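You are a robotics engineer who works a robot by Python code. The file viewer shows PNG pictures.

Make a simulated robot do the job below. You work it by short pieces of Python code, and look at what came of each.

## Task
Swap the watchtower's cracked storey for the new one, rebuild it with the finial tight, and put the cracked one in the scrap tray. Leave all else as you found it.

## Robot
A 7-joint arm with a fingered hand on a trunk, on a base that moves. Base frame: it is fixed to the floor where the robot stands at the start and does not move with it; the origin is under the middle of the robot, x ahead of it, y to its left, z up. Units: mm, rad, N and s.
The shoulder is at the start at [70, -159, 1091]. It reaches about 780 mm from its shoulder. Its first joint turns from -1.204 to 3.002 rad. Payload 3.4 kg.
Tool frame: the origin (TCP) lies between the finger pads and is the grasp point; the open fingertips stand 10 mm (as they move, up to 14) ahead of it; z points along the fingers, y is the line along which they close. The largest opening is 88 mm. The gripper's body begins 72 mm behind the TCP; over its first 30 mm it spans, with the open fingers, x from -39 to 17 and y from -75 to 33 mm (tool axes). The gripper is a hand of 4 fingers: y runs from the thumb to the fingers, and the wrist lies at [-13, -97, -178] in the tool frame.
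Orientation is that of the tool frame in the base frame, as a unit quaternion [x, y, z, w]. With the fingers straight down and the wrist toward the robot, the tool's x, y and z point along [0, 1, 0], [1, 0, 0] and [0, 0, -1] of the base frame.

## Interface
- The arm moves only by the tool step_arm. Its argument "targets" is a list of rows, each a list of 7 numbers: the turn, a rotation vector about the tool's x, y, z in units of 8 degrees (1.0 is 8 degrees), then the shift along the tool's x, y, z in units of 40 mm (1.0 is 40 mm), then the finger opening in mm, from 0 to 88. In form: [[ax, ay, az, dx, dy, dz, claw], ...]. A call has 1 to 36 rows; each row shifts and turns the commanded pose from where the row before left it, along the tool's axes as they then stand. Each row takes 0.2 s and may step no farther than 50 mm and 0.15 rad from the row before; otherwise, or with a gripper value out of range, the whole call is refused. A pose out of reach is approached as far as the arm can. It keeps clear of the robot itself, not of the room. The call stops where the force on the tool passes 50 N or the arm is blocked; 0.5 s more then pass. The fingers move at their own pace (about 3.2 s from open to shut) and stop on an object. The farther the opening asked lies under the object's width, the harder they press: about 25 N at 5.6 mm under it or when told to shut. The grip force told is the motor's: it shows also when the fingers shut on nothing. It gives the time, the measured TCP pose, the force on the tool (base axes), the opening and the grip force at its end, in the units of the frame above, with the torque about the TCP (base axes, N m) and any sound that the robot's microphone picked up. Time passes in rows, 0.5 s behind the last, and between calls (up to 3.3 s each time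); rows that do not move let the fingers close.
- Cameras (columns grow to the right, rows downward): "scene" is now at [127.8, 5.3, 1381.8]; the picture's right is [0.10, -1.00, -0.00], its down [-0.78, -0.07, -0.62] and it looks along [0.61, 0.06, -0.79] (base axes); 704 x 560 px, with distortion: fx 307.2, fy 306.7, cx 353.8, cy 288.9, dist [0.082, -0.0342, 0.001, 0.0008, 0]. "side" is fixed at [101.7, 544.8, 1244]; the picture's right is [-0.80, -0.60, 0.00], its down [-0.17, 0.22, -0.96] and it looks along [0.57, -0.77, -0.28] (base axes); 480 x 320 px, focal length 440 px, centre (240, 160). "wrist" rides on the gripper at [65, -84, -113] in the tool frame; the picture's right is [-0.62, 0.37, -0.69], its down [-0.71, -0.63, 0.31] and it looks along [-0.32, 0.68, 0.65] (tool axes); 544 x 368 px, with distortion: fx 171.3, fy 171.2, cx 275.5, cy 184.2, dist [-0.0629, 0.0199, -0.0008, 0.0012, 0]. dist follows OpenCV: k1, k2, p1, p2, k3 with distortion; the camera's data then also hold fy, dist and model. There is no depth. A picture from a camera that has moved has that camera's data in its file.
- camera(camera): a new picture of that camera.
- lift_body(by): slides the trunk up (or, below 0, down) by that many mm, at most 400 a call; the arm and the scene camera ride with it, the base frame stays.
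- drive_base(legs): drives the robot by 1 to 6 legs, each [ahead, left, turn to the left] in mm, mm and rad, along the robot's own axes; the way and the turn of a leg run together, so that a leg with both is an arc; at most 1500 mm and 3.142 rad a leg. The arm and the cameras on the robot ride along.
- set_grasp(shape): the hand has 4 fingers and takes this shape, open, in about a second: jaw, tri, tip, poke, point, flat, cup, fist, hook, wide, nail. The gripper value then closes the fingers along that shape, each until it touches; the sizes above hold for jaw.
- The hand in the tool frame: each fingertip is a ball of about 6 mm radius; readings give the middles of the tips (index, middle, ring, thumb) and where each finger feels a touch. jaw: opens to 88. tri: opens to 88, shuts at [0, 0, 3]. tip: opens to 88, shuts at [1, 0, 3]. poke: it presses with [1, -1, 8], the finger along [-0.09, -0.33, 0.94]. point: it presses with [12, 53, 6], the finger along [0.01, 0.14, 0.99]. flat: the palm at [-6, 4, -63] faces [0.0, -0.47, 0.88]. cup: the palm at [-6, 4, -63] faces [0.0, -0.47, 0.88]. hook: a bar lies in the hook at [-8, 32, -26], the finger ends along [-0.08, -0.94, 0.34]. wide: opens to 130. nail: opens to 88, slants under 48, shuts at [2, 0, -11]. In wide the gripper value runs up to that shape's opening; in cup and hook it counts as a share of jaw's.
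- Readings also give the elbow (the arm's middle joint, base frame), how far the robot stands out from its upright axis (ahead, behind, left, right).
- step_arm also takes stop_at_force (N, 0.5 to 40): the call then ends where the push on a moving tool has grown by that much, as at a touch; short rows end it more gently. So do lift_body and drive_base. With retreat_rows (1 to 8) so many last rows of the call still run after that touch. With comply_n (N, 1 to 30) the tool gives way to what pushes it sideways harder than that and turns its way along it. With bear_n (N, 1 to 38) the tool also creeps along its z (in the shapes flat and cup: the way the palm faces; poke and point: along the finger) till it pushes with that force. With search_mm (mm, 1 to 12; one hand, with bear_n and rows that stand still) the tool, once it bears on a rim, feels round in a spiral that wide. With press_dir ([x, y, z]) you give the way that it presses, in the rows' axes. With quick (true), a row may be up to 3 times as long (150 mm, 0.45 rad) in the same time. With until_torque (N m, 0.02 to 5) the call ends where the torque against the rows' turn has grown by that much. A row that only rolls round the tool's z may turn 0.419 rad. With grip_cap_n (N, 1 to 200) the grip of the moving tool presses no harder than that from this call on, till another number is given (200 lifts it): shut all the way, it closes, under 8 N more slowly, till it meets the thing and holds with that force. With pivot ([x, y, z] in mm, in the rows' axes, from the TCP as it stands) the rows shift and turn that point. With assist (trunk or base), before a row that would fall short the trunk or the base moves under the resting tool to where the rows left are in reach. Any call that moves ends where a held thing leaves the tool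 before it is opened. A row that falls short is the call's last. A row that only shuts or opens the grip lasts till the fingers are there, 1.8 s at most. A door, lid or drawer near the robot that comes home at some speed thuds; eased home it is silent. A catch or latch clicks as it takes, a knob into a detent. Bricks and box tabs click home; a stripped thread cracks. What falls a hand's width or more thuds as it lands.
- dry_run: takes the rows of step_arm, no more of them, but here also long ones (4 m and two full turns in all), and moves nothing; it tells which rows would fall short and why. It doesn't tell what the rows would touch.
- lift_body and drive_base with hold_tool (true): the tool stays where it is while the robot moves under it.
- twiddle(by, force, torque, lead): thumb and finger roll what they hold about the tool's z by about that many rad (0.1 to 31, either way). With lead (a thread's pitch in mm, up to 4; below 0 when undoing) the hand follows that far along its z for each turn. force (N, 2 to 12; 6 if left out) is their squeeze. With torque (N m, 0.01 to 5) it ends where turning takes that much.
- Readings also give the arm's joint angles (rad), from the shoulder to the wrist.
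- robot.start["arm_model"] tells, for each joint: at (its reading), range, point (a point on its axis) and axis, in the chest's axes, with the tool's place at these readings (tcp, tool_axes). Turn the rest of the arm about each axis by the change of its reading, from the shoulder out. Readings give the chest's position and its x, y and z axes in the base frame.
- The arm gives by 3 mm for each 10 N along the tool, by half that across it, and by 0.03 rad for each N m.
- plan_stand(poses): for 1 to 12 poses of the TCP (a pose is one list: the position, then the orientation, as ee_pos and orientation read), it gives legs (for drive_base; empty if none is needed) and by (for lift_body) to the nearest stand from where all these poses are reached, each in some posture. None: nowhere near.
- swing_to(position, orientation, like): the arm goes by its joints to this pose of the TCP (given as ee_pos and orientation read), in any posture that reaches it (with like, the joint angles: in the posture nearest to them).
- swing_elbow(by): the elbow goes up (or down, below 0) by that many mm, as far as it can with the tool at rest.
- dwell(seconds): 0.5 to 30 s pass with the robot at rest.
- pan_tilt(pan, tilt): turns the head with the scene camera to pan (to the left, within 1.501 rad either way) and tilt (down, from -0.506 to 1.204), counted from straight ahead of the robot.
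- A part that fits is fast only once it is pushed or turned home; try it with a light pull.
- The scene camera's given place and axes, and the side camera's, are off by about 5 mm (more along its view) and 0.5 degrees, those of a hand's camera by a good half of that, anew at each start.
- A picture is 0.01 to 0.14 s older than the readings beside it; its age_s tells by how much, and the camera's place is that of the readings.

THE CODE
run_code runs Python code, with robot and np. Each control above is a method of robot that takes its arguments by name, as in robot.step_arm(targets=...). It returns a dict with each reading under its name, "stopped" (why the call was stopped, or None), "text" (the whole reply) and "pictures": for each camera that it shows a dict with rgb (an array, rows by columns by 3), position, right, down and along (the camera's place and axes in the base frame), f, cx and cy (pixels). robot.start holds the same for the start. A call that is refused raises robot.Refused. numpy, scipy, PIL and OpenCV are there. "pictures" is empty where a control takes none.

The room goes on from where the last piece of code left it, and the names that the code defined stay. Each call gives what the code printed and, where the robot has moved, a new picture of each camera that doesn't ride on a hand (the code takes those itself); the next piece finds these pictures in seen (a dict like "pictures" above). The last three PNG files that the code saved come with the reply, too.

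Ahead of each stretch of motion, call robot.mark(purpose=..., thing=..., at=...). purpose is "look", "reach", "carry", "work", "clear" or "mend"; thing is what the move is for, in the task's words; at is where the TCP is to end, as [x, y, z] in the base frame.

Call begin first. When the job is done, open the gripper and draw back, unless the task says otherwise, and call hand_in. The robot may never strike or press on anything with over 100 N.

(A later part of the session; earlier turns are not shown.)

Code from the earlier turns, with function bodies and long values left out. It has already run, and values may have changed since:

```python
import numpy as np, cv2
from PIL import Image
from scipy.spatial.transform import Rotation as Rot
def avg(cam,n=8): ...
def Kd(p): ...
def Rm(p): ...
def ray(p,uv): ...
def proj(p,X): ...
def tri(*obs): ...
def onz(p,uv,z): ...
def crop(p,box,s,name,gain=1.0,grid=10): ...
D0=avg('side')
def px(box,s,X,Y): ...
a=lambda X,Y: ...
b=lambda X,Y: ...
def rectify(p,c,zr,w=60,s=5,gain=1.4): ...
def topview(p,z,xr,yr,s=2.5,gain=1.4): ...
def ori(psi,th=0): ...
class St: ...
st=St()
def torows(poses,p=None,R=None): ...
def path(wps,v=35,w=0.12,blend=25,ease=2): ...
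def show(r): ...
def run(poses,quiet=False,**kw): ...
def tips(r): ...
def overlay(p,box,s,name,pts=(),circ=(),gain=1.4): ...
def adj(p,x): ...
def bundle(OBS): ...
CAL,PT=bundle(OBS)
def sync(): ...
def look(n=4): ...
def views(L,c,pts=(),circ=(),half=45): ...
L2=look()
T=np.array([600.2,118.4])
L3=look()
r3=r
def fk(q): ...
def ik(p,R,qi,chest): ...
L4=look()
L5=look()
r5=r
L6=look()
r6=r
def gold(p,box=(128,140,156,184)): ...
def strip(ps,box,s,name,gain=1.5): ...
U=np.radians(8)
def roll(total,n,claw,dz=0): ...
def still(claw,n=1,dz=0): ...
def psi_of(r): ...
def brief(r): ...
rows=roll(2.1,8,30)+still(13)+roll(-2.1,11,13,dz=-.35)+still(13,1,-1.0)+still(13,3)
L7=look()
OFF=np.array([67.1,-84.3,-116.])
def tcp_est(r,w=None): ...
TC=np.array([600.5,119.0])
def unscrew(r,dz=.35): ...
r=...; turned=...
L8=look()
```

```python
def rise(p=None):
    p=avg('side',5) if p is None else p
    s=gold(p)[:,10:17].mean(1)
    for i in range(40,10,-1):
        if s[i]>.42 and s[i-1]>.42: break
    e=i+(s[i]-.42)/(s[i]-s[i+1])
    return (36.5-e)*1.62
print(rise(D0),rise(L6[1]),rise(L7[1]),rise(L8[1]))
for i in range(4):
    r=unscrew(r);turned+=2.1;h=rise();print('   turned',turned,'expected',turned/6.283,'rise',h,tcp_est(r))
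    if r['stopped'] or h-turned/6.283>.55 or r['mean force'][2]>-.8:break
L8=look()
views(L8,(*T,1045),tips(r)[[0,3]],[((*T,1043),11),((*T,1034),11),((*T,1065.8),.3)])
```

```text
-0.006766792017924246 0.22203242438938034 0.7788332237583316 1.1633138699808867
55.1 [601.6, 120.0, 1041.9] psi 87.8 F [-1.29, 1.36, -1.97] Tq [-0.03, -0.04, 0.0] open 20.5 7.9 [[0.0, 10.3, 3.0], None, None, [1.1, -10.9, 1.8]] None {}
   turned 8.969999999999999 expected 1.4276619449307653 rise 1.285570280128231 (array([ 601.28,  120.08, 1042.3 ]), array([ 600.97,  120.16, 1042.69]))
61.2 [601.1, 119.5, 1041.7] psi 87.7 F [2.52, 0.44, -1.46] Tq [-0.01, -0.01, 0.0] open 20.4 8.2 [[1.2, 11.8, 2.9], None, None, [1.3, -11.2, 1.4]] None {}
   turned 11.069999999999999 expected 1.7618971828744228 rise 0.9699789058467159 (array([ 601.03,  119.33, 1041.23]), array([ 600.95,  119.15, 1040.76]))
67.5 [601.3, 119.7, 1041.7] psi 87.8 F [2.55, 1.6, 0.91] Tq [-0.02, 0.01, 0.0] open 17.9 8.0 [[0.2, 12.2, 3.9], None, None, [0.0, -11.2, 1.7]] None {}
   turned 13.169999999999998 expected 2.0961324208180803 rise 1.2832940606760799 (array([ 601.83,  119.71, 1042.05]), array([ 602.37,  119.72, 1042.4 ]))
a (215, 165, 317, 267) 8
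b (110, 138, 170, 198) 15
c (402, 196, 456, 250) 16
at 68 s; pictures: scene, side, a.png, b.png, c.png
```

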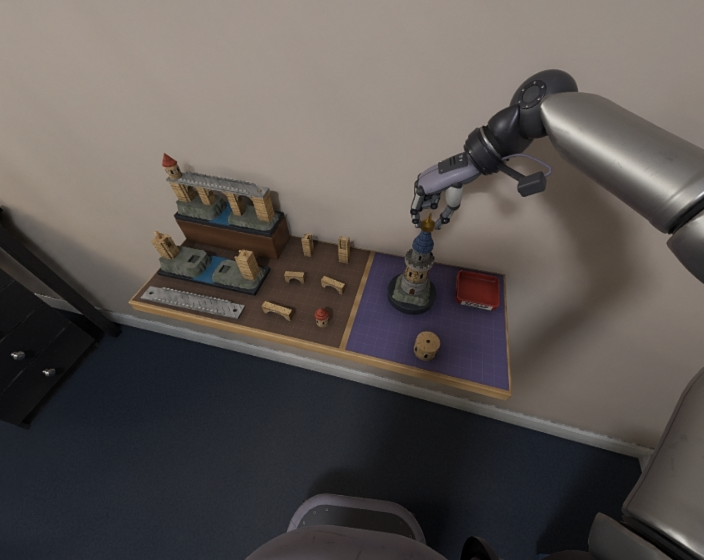

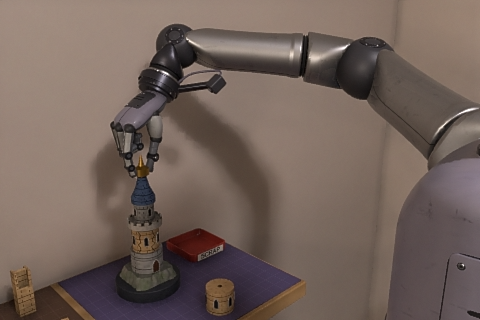

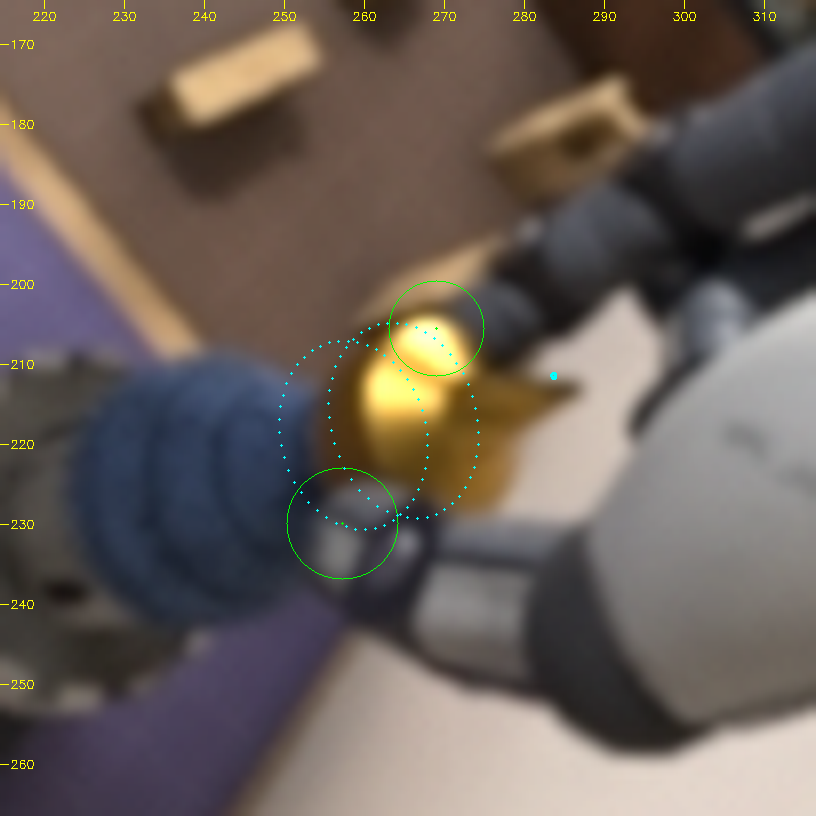

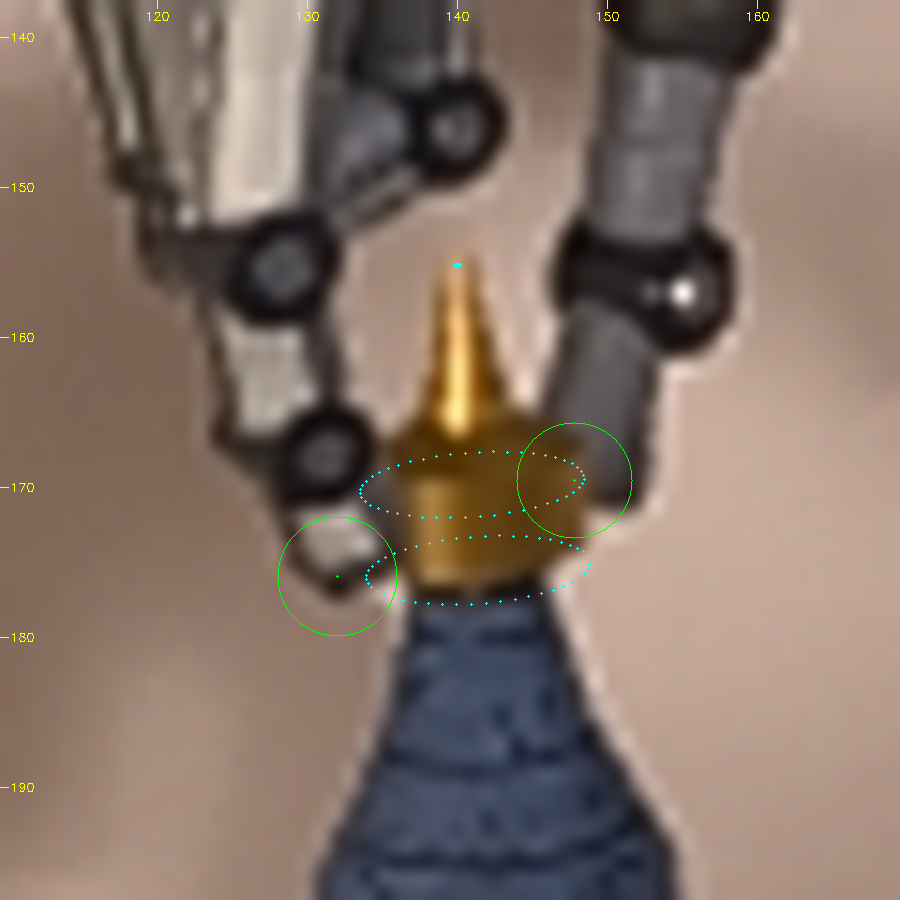

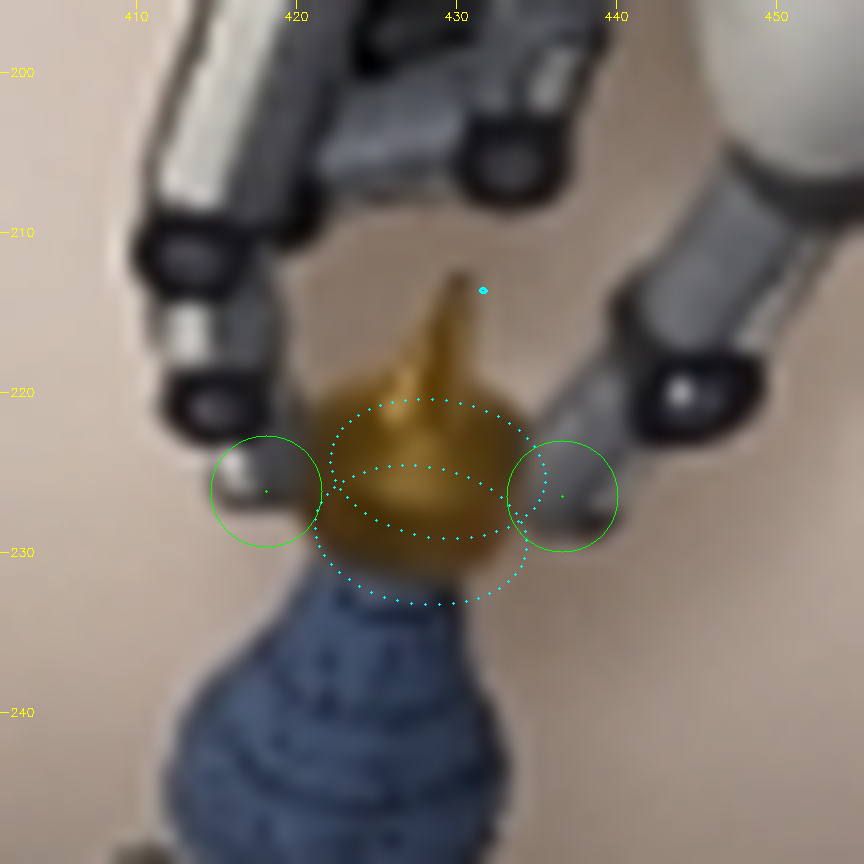

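```python
def rise2(p):
    a_=p['rgb'].astype(float);g=a_[...,1]
    prof=g[140:178,137:140].mean(1)
    return prof[22:].round(0)
for p in(D0,L6[1],L7[1],L8[1]):print(rise2(p))
r=robot.step_arm(targets=still(13,4,-1.0),stop_at_force=3.5);brief(r)
L9=look();print(rise2(L9[1]))
views(L9,(*T,1045),tips(r)[[0,3]],[((*T,1043),11),((*T,1034),11),((*T,1065.8),.3)])
```

```text
[121. 120. 117. 108. 113. 107.  72.  71.  73.  80.  89.  88.  88.  87.  86.  88.]
[93. 95. 87. 83. 89. 53. 34. 38. 39. 65. 68. 67. 68. 67. 66. 64.]
[95. 97. 83. 86. 83. 41. 30. 32. 36. 82. 77. 70. 71. 72. 73. 58.]
[93. 83. 84. 83. 49. 35. 37. 39. 73. 78. 76. 74. 73. 74. 71. 35.]
69.0 [601.5, 119.8, 1042.1] psi 87.6 F [2.5, 0.8, -1.3] Tq [0.03, -0.02, 0.03] open 18.1 8.0 [[-0.1, 12.6, 3.8], None, None, [-0.1, -11.0, 1.9]] stopped in row 4: the force on the tool changed by as much as was asked; the commanded pose now lies on the row's line, as far along as the tool got {}
[95. 83. 84. 82. 49. 36. 38. 39. 74. 78. 76. 74. 73. 74. 71. 34.]
a (217, 165, 319, 267) 8
b (110, 138, 170, 198) 15
c (402, 196, 456, 250) 16
at 69 s; pictures: scene, side, a.png, b.png, c.png
```

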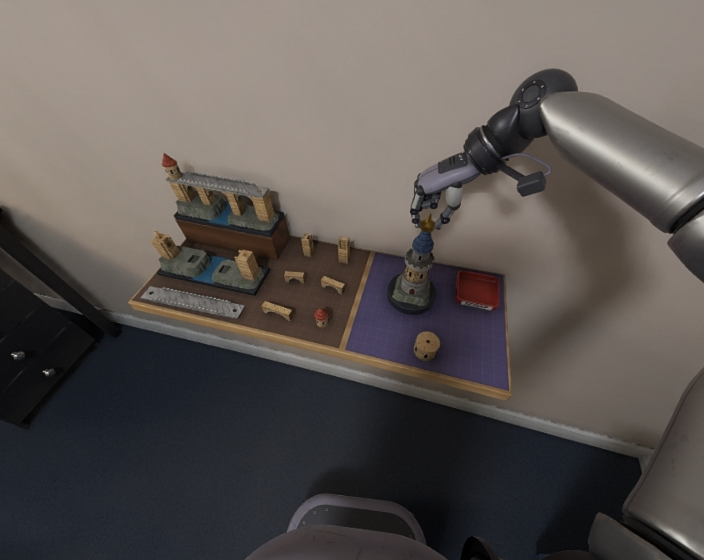

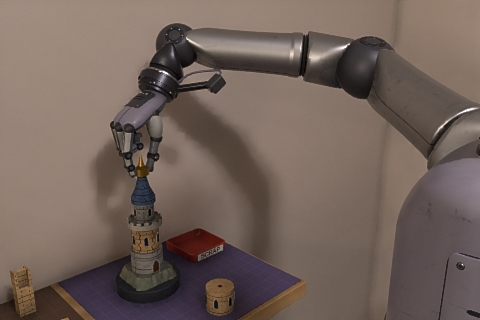

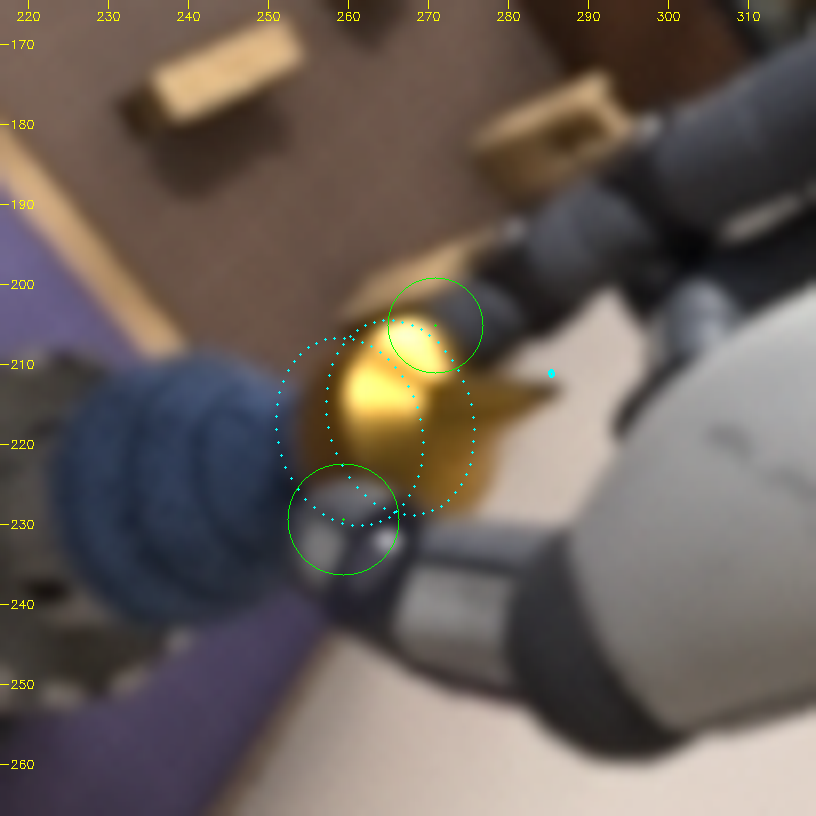

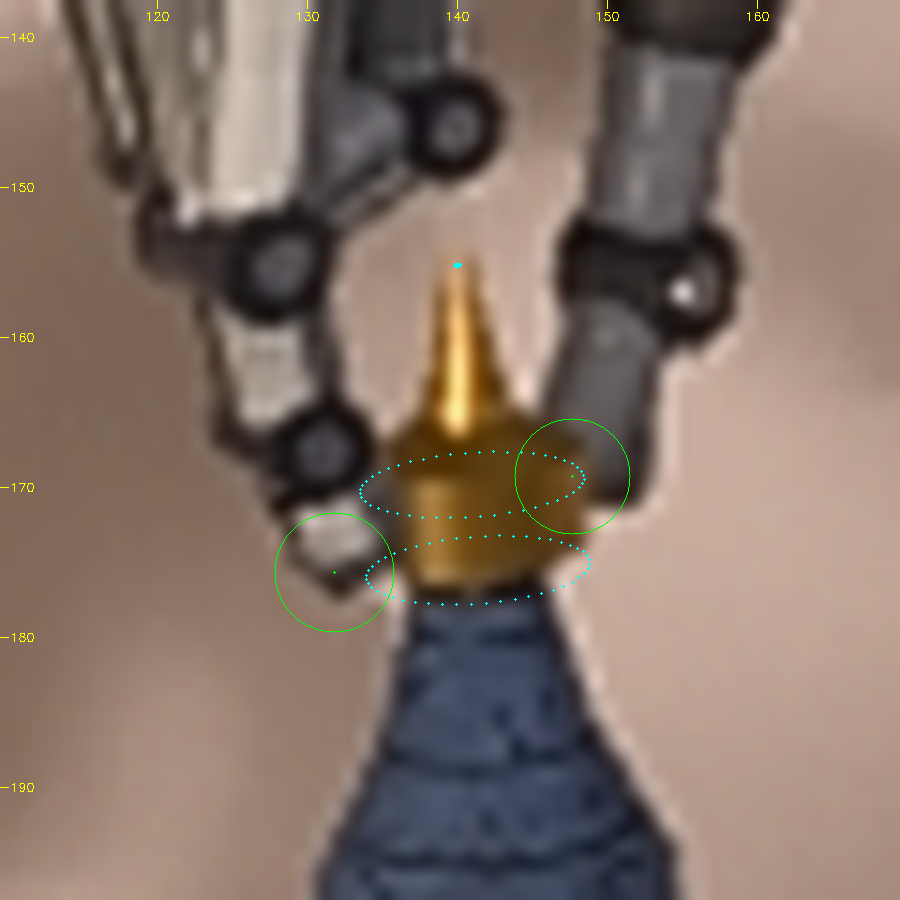

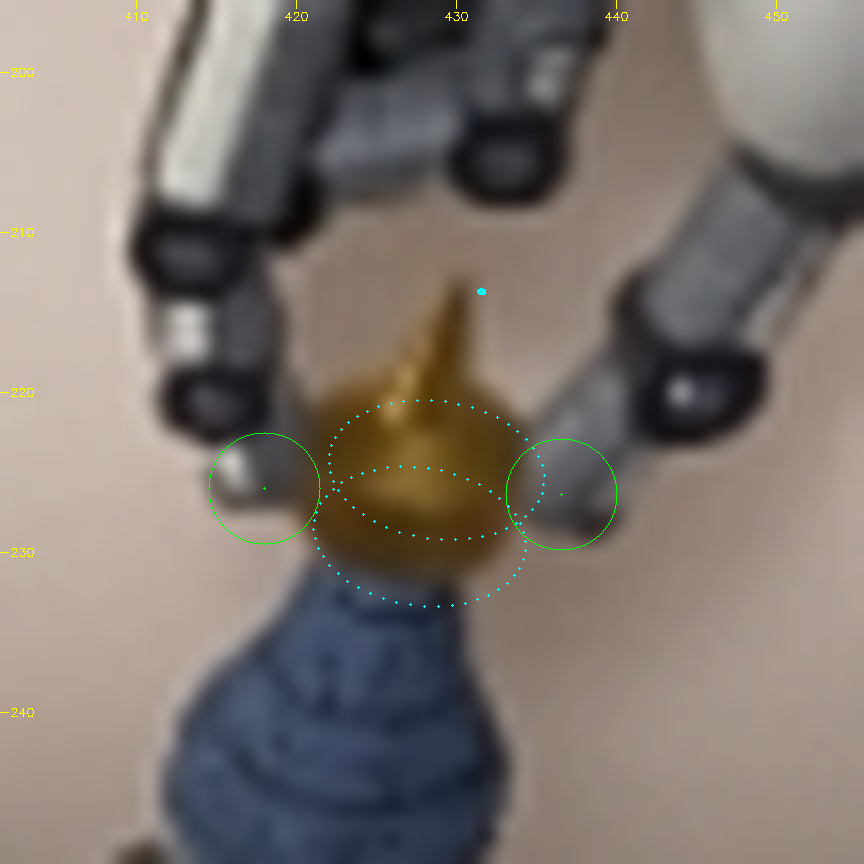

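```python
def rise(p=None):
    p=avg('side',5) if p is None else p
    g=p['rgb'][140:180,137:140,1].astype(float).mean(1)
    sm=np.convolve(g,np.ones(3)/3,'same');i=15+int(np.argmin(sm[15:32]))
    lo=sm[i];hi=g[i+3:i+5].mean();j=i
    while g[j+1]<(lo+hi)/2:j+=1
    return (171.0-(140+j+((lo+hi)/2-g[j])/(g[j+1]-g[j])))*1.62
print(rise(L6[1]),rise(L7[1]),rise(L9[1]))
def unscrew(r):
    F=np.array(r.get('mean force',r['force']));d=Rot.from_quat(r['orientation']).inv().apply(np.r_[F[:2]*.12,0])
    dz=float(np.clip(tcp_est(r)[0][2]-(1040.4+turned/6.283),-.5,1.8))
    rows=[[0,0,0,float(d[0]/40),float(d[1]/40),dz/40,30]]+roll(2.1,8,30)+still(13)+roll(-2.1,11,13,dz=-.35)+still(13,1,-1.8)+still(13,3)
    r=robot.step_arm(targets=rows);brief(r);return r
for i in range(4):
    r=unscrew(r);turned+=2.1;h=rise();print('   turned',turned,'expected',turned/6.283,'rise',h,tcp_est(r))
    if r['stopped'] or h-turned/6.283>.9 or r['mean force'][2]>-1.0:break
L8=look()
views(L8,(*T,1045),tips(r)[[0,3]],[((*T,1043),11),((*T,1034),11),((*T,1065.8),.3)])
```

```text
0.7978846153846075 1.0224264705882264 2.381971153846162
76.0 [601.2, 119.3, 1044.5] psi 87.5 F [1.36, 1.47, -1.48] Tq [0.02, -0.02, -0.03] open 18.8 8.3 [[0.1, 12.4, 2.6], None, None, [0.6, -11.3, 2.1]] None {}
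   turned 15.269999999999998 expected 2.4303676587617375 rise 2.590040322580638 (array([ 600.96,  118.64, 1044.58]), array([ 600.73,  117.98, 1044.65]))
82.1 [601.0, 119.5, 1044.9] psi 87.5 F [0.21, 2.57, -1.23] Tq [0.04, 0.01, 0.0] open 18.6 8.2 [[1.4, 12.0, 3.3], None, None, [0.8, -11.4, 2.5]] None {}
   turned 17.369999999999997 expected 2.764602896705395 rise 2.835 (array([ 600.79,  119.58, 1044.14]), array([ 600.57,  119.66, 1043.39]))
88.2 [599.9, 118.6, 1046.7] psi 87.6 F [2.1, 0.97, -0.22] Tq [0.02, 0.01, -0.05] open 17.2 8.3 [[-1.1, 11.4, 3.2], None, None, [-1.0, -11.2, 2.1]] None {}
   turned 19.47 expected 3.0988381346490526 rise 2.9685164835164746 (array([ 600.02,  118.79, 1046.18]), array([ 600.15,  118.98, 1045.66]))
a (216, 167, 316, 267) 9
b (110, 138, 170, 198) 15
c (402, 196, 456, 250) 16
at 88 s; pictures: scene, side, a.png, b.png, c.png
```

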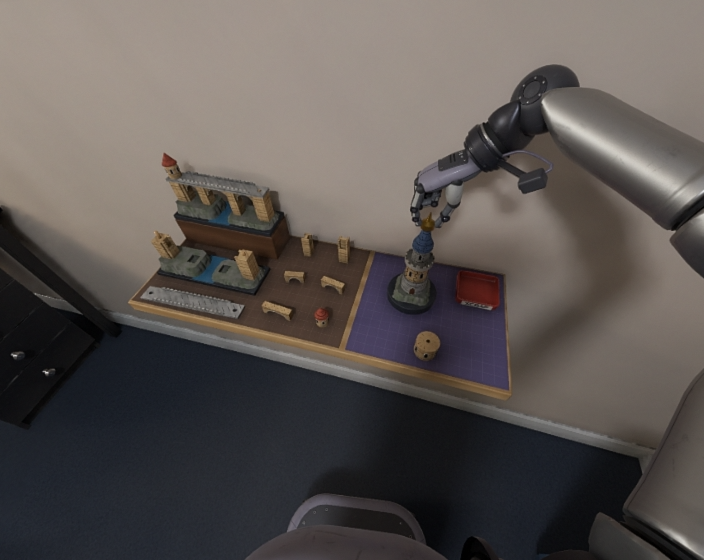

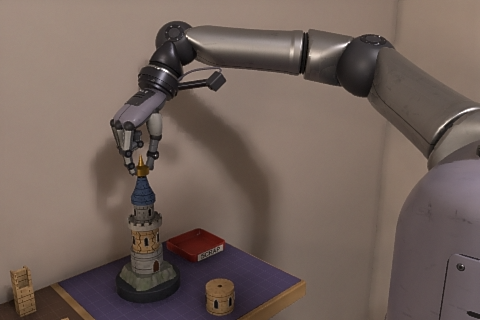

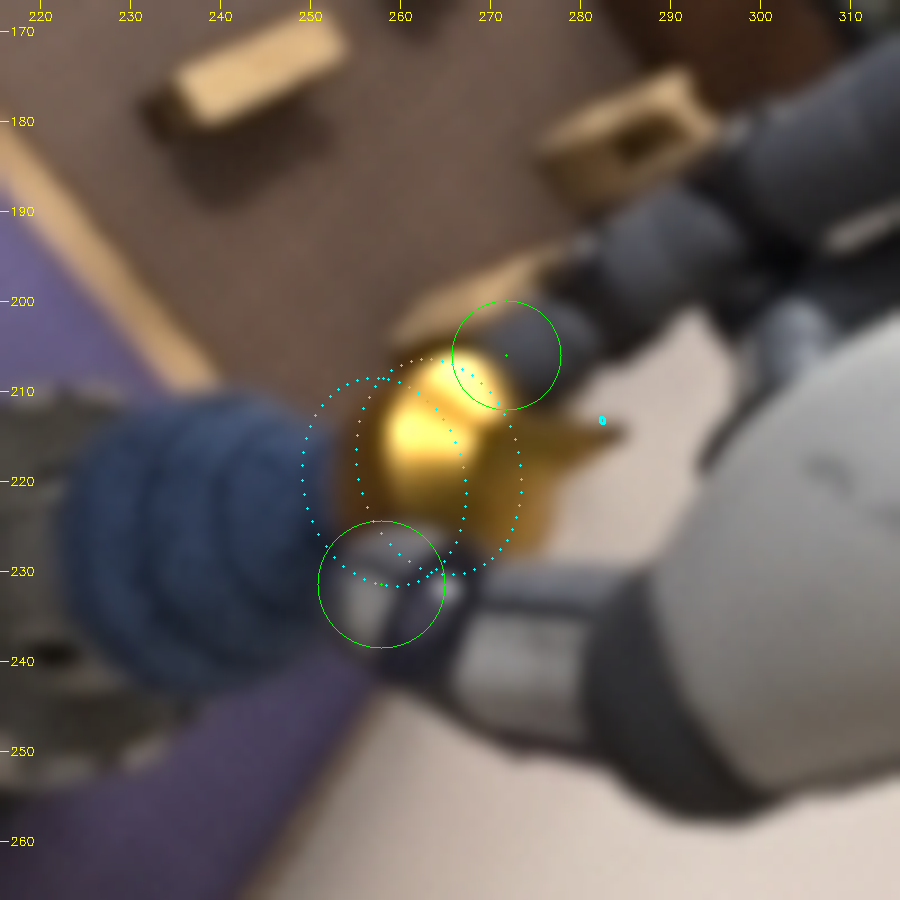

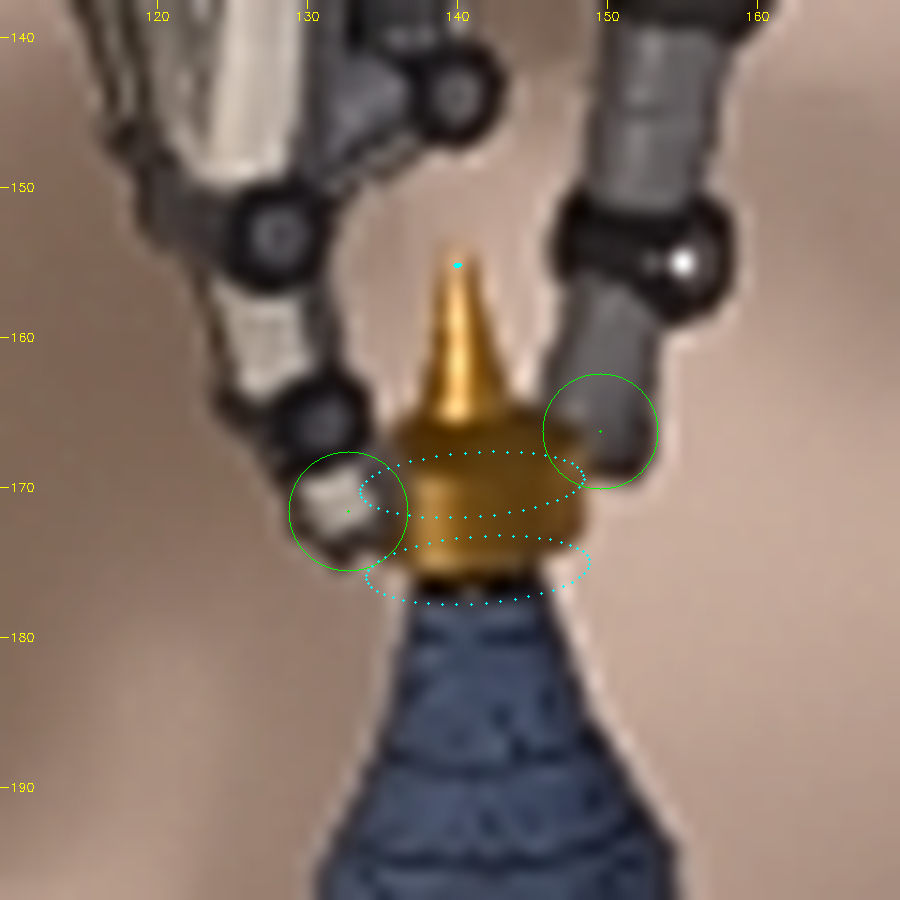

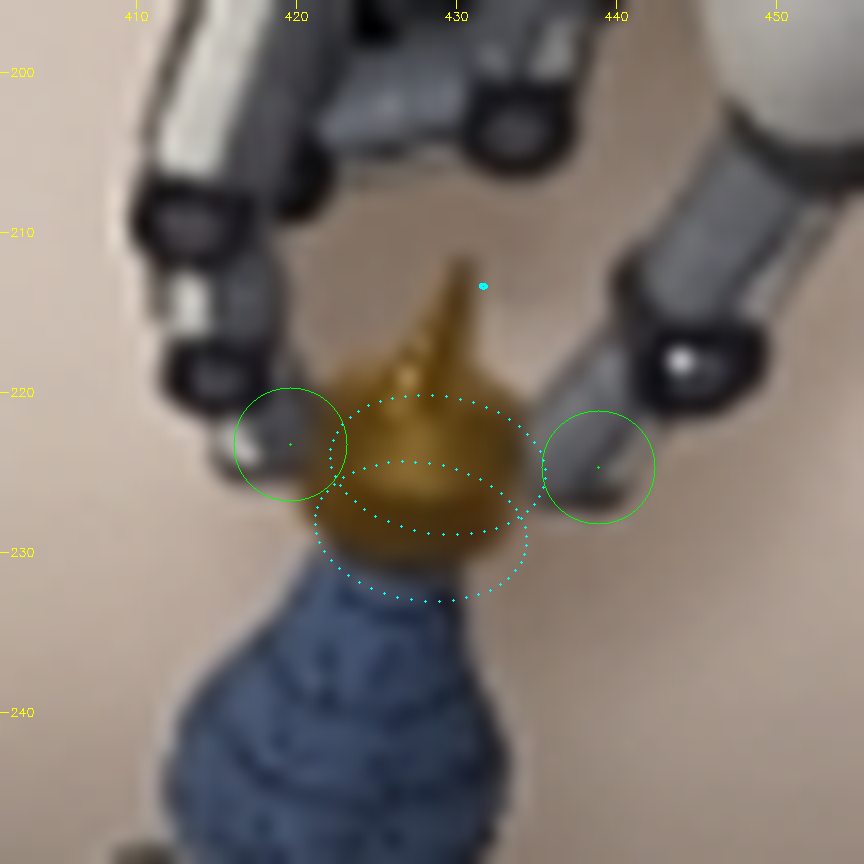

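```python
def unscrew(r):
    F=np.array(r.get('mean force',r['force']));d=Rot.from_quat(r['orientation']).inv().apply(np.r_[F[:2]*.08,0])
    dz=float(np.clip(tcp_est(r)[0][2]-(1039.8+turned/6.283),-.5,3.3))
    rows=[[0,0,0,float(d[0]/40),float(d[1]/40),0,30]]+roll(2.1,8,30,dz)+still(13)+roll(-2.1,11,13,dz=-.35)+still(13,1,-1.8)+still(13,2)
    r=robot.step_arm(targets=rows);brief(r);return r
for i in range(4):
    r=unscrew(r);turned+=2.1;h=rise();print('   turned',turned,'expected',turned/6.283,'rise',h,tcp_est(r))
    if r['stopped'] or abs(h-turned/6.283)>.7:break
L8=look()
views(L8,(*T,1045),tips(r)[[0,3]],[((*T,1043),11),((*T,1034),11),((*T,1065.8),.3)])
```

```text
95.5 [602.4, 118.8, 1042.2] psi 87.6 F [1.43, 1.94, -3.01] Tq [0.0, 0.0, -0.01] open 17.4 7.8 [[0.3, 10.9, 3.3], None, None, [-0.7, -12.0, 2.2]] None {}
   turned 21.57 expected 3.4330733725927103 rise 3.9278571428571247 (array([ 601.64,  119.1 , 1042.43]), array([ 600.88,  119.4 , 1042.66]))
102.9 [600.3, 119.9, 1046.5] psi 87.4 F [-0.12, 0.78, -1.94] Tq [0.04, 0.03, -0.04] open 19.4 8.2 [[0.3, 12.0, 3.1], None, None, [0.8, -10.7, 1.5]] None {}
   turned 23.67 expected 3.767308610536368 rise 4.078846153846149 (array([ 600.43,  120.16, 1046.81]), array([ 600.57,  120.42, 1047.12]))
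109.7 [600.4, 119.5, 1046.1] psi 87.1 F [-0.28, 1.41, -1.67] Tq [0.01, -0.02, 0.0] open 18.5 7.8 [[-0.3, 11.2, 2.5], None, None, [0.5, -11.8, 2.0]] None {}
   turned 25.770000000000003 expected 4.101543848480025 rise 4.213321678321675 (array([ 600.53,  120.03, 1045.63]), array([ 600.67,  120.57, 1045.15]))
116.5 [600.0, 119.6, 1046.4] psi 87.2 F [-1.81, 0.63, -0.7] Tq [0.07, 0.02, 0.01] open 17.9 8.1 [[1.1, 11.0, 3.8], None, None, [0.7, -11.7, 2.1]] None {}
   turned 27.870000000000005 expected 4.4357790864236835 rise 5.752783018867915 (array([ 600.9 ,  119.34, 1046.04]), array([ 601.8 ,  119.07, 1045.69]))
a (215, 167, 315, 267) 9
b (110, 138, 170, 198) 15
c (401, 196, 455, 250) 16
at 117 s; pictures: scene, side, a.png, b.png, c.png
```

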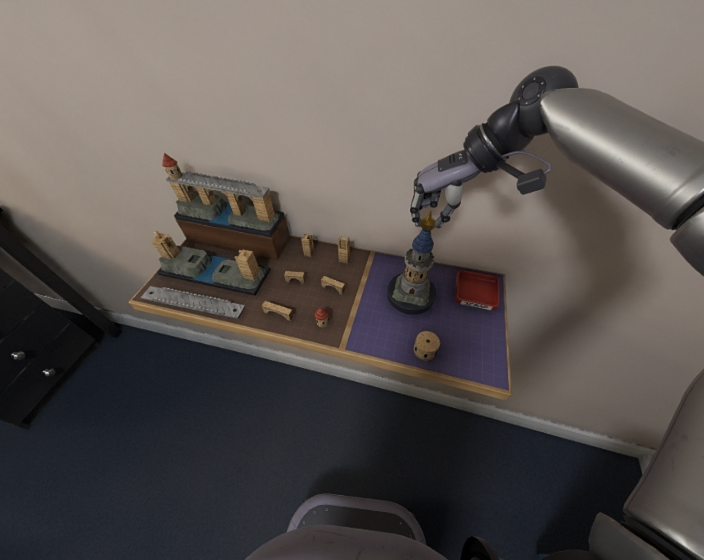

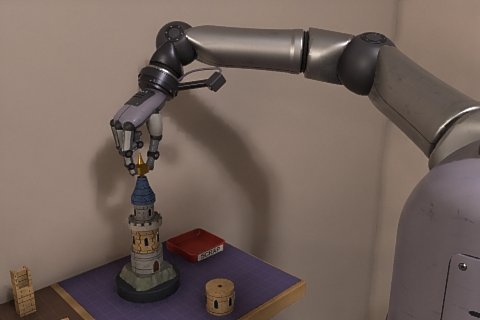

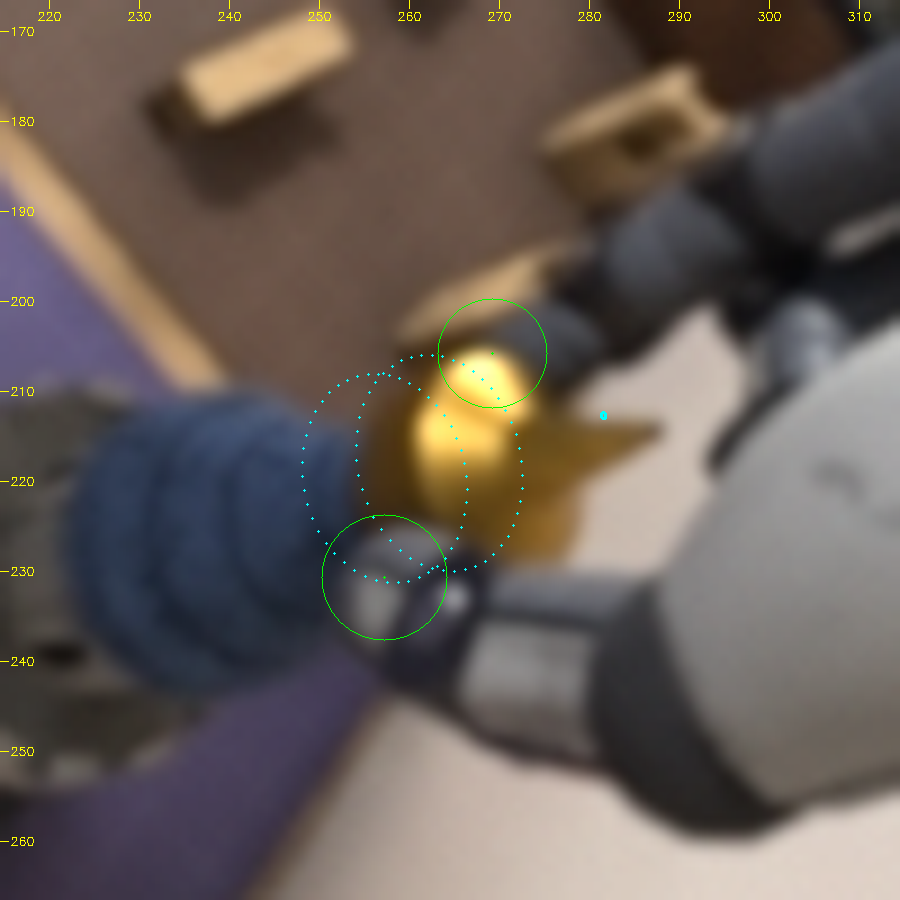

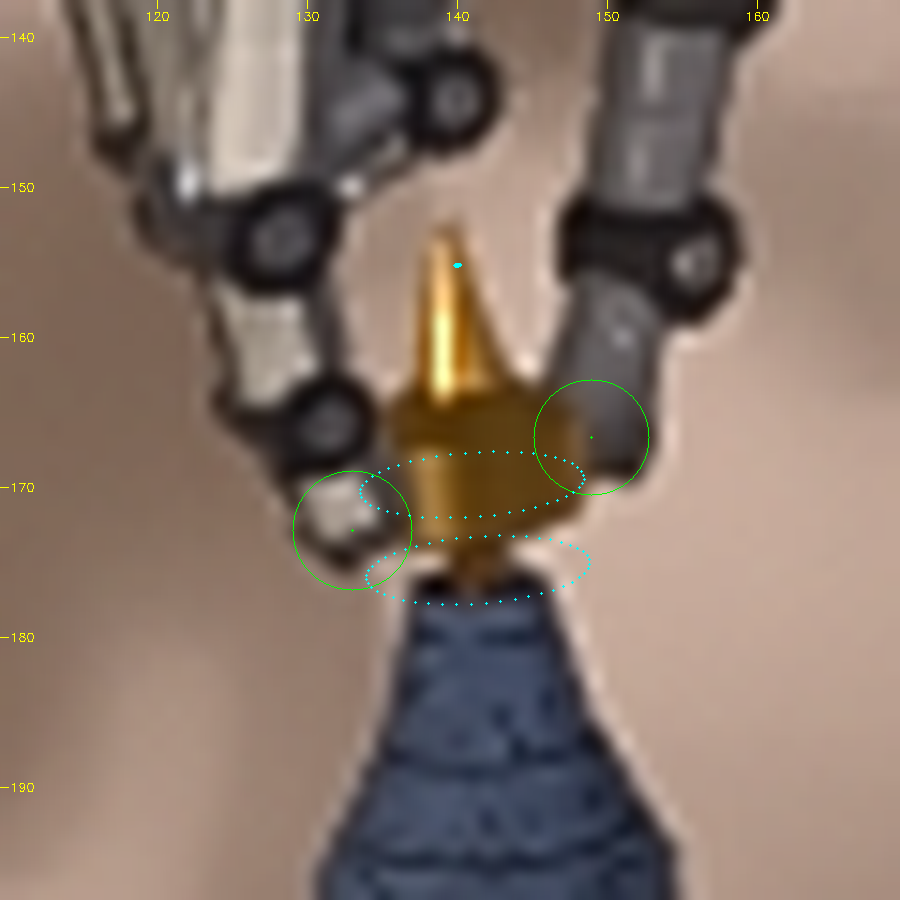

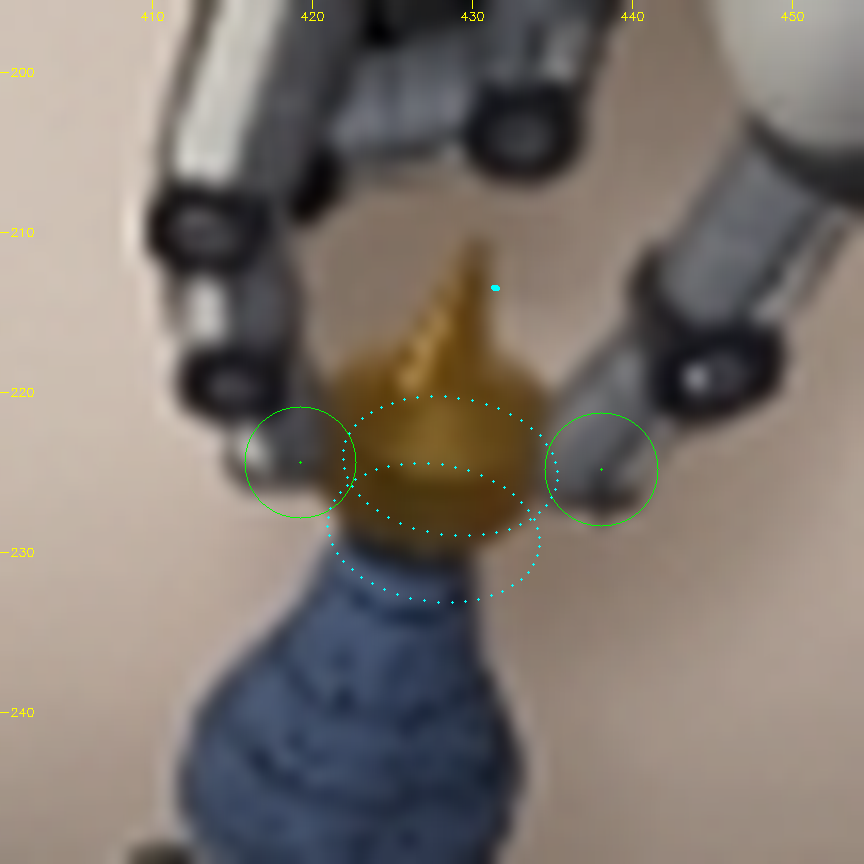

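```python
robot.mark(purpose='carry',thing='finial',at=[455,5,852])
r=robot.step_arm(targets=still(13,2,-2)+still(13,4,-4.5),stop_at_force=4);brief(r)
L10=look();r10=r
views(L10,(*T,1055),tips(r)[[0,3]],[((*T,1034),7)])
```

```text
118.2 [600.4, 119.3, 1068.6] psi 87.2 F [0.6, 0.2, 0.0] Tq [0.01, 0.0, 0.0] open 19.9 3.2 [[-0.4, 11.0, 2.4], None, None, [0.6, -12.5, 0.9]] None {}
a (209, 171, 305, 267) 9
b (109, 131, 171, 193) 14
c (402, 190, 458, 246) 16
at 118 s; pictures: scene, side, a.png, b.png, c.png
```

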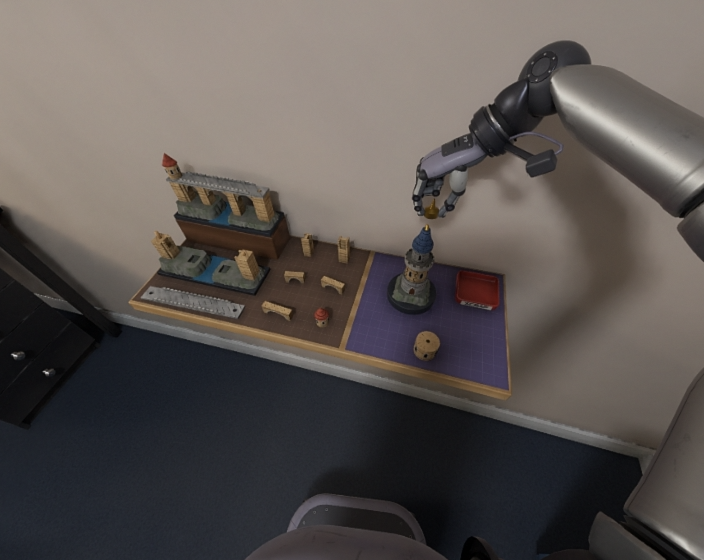

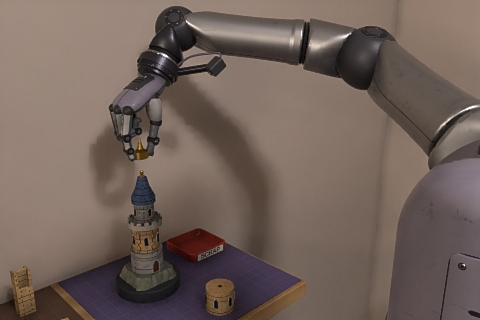

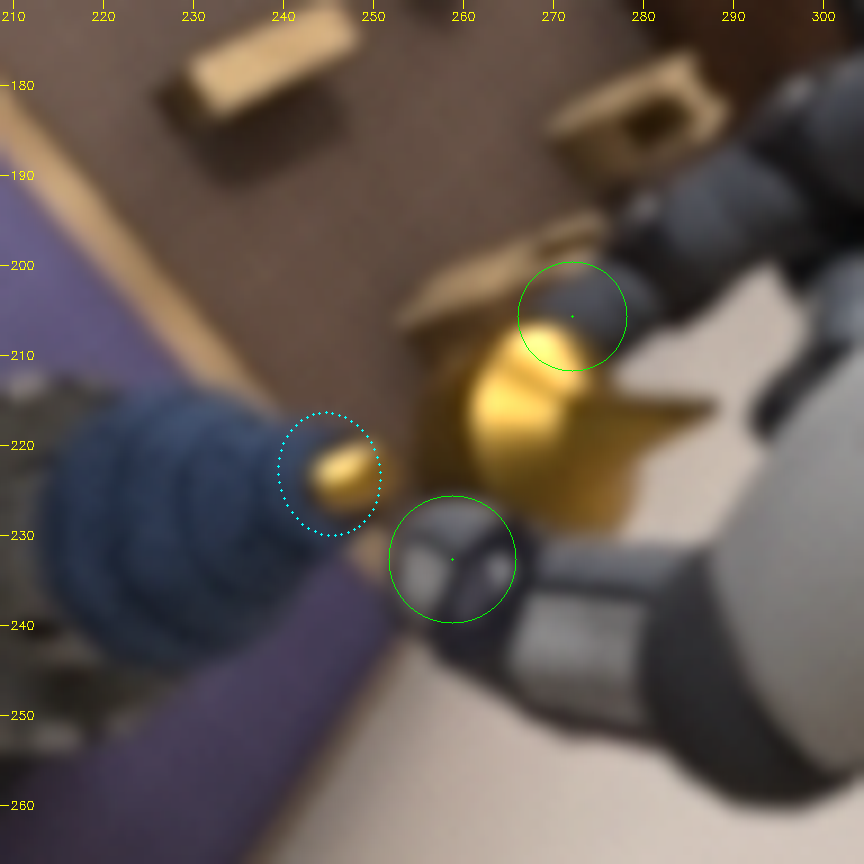

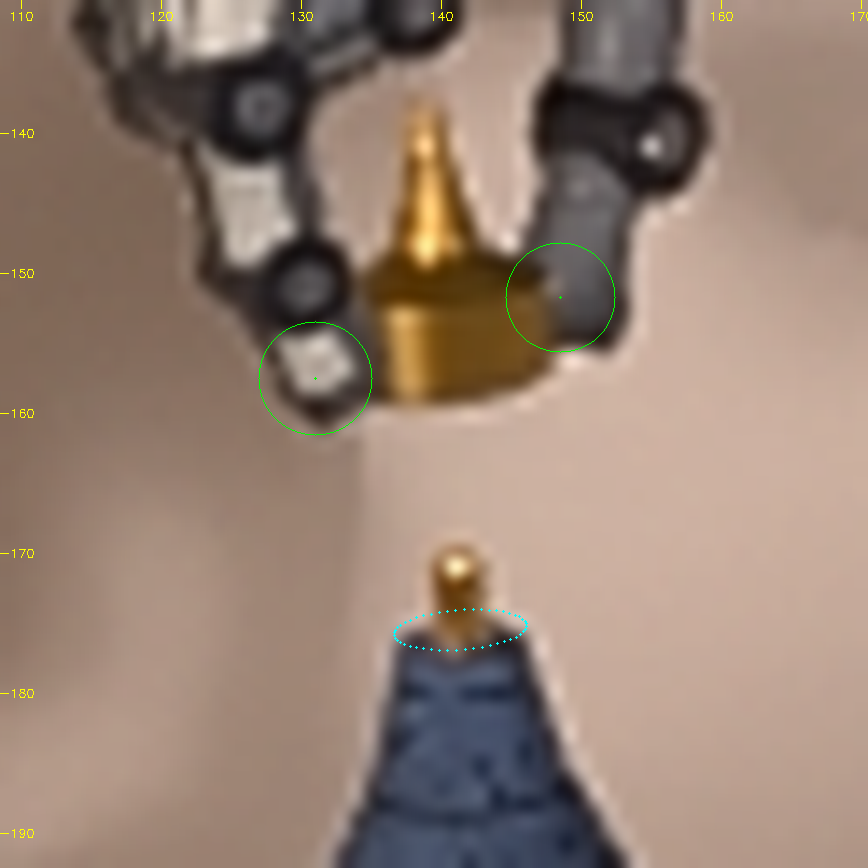

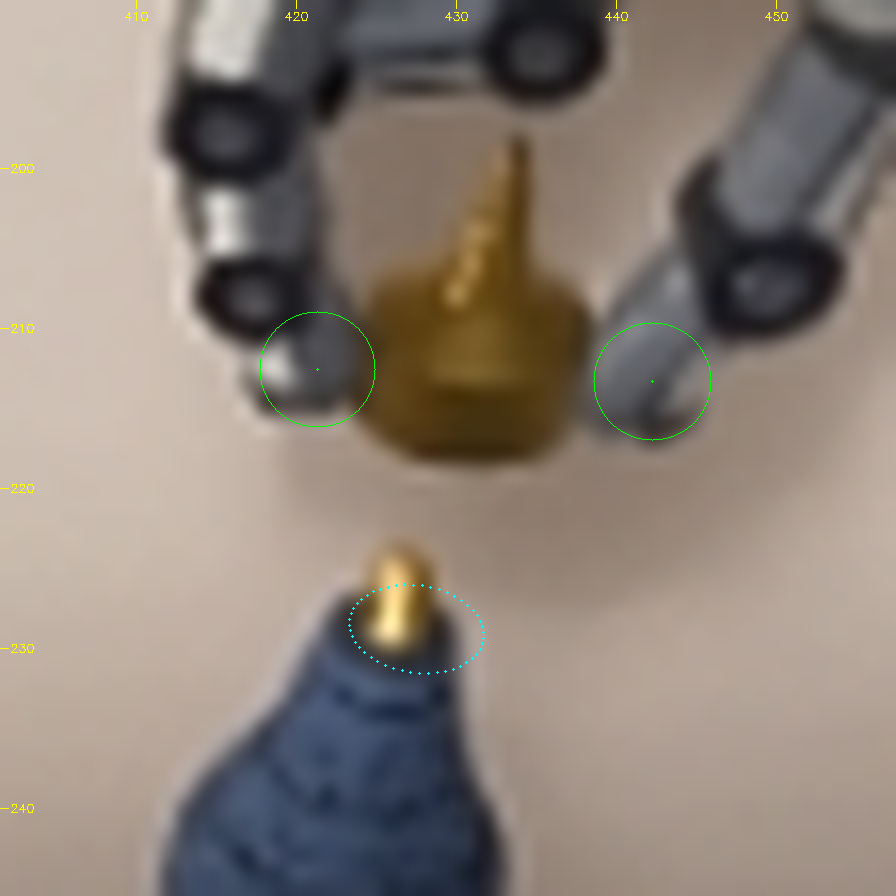

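```python
def resync(r=None):
    r=st.last if r is None else r
    st.p=tcp_est(r)[0];st.R=Rot.from_quat(r['orientation'])
resync();st.g=13
FP=np.array([505.,190.])
robot.mark(purpose='carry',thing='finial',at=[505,190,852])
r=run(path([((530,175,1066),ori(70),None),((*FP,960),ori(55),None),((*FP,866),ori(55),None)],v=28,blend=40,ease=3),quiet=True);brief(r)
L11=look()
views((L11[0],L11[2]),(*FP,860),tips(r)[[0,3]],[((*FP,845),11)])
```

```text
121.5 [505.8, 189.6, 866.3] psi 55.6 F [-0.4, -0.8, -0.2] Tq [0.02, 0.02, -0.01] open 18.1 3.5 [[-0.3, 10.9, 3.5], None, None, [0.2, -11.9, 1.5]] None {}
a (213, 169, 311, 267) 9
b (353, 303, 399, 349) 19
at 122 s; pictures: scene, side, a.png, b.png
```

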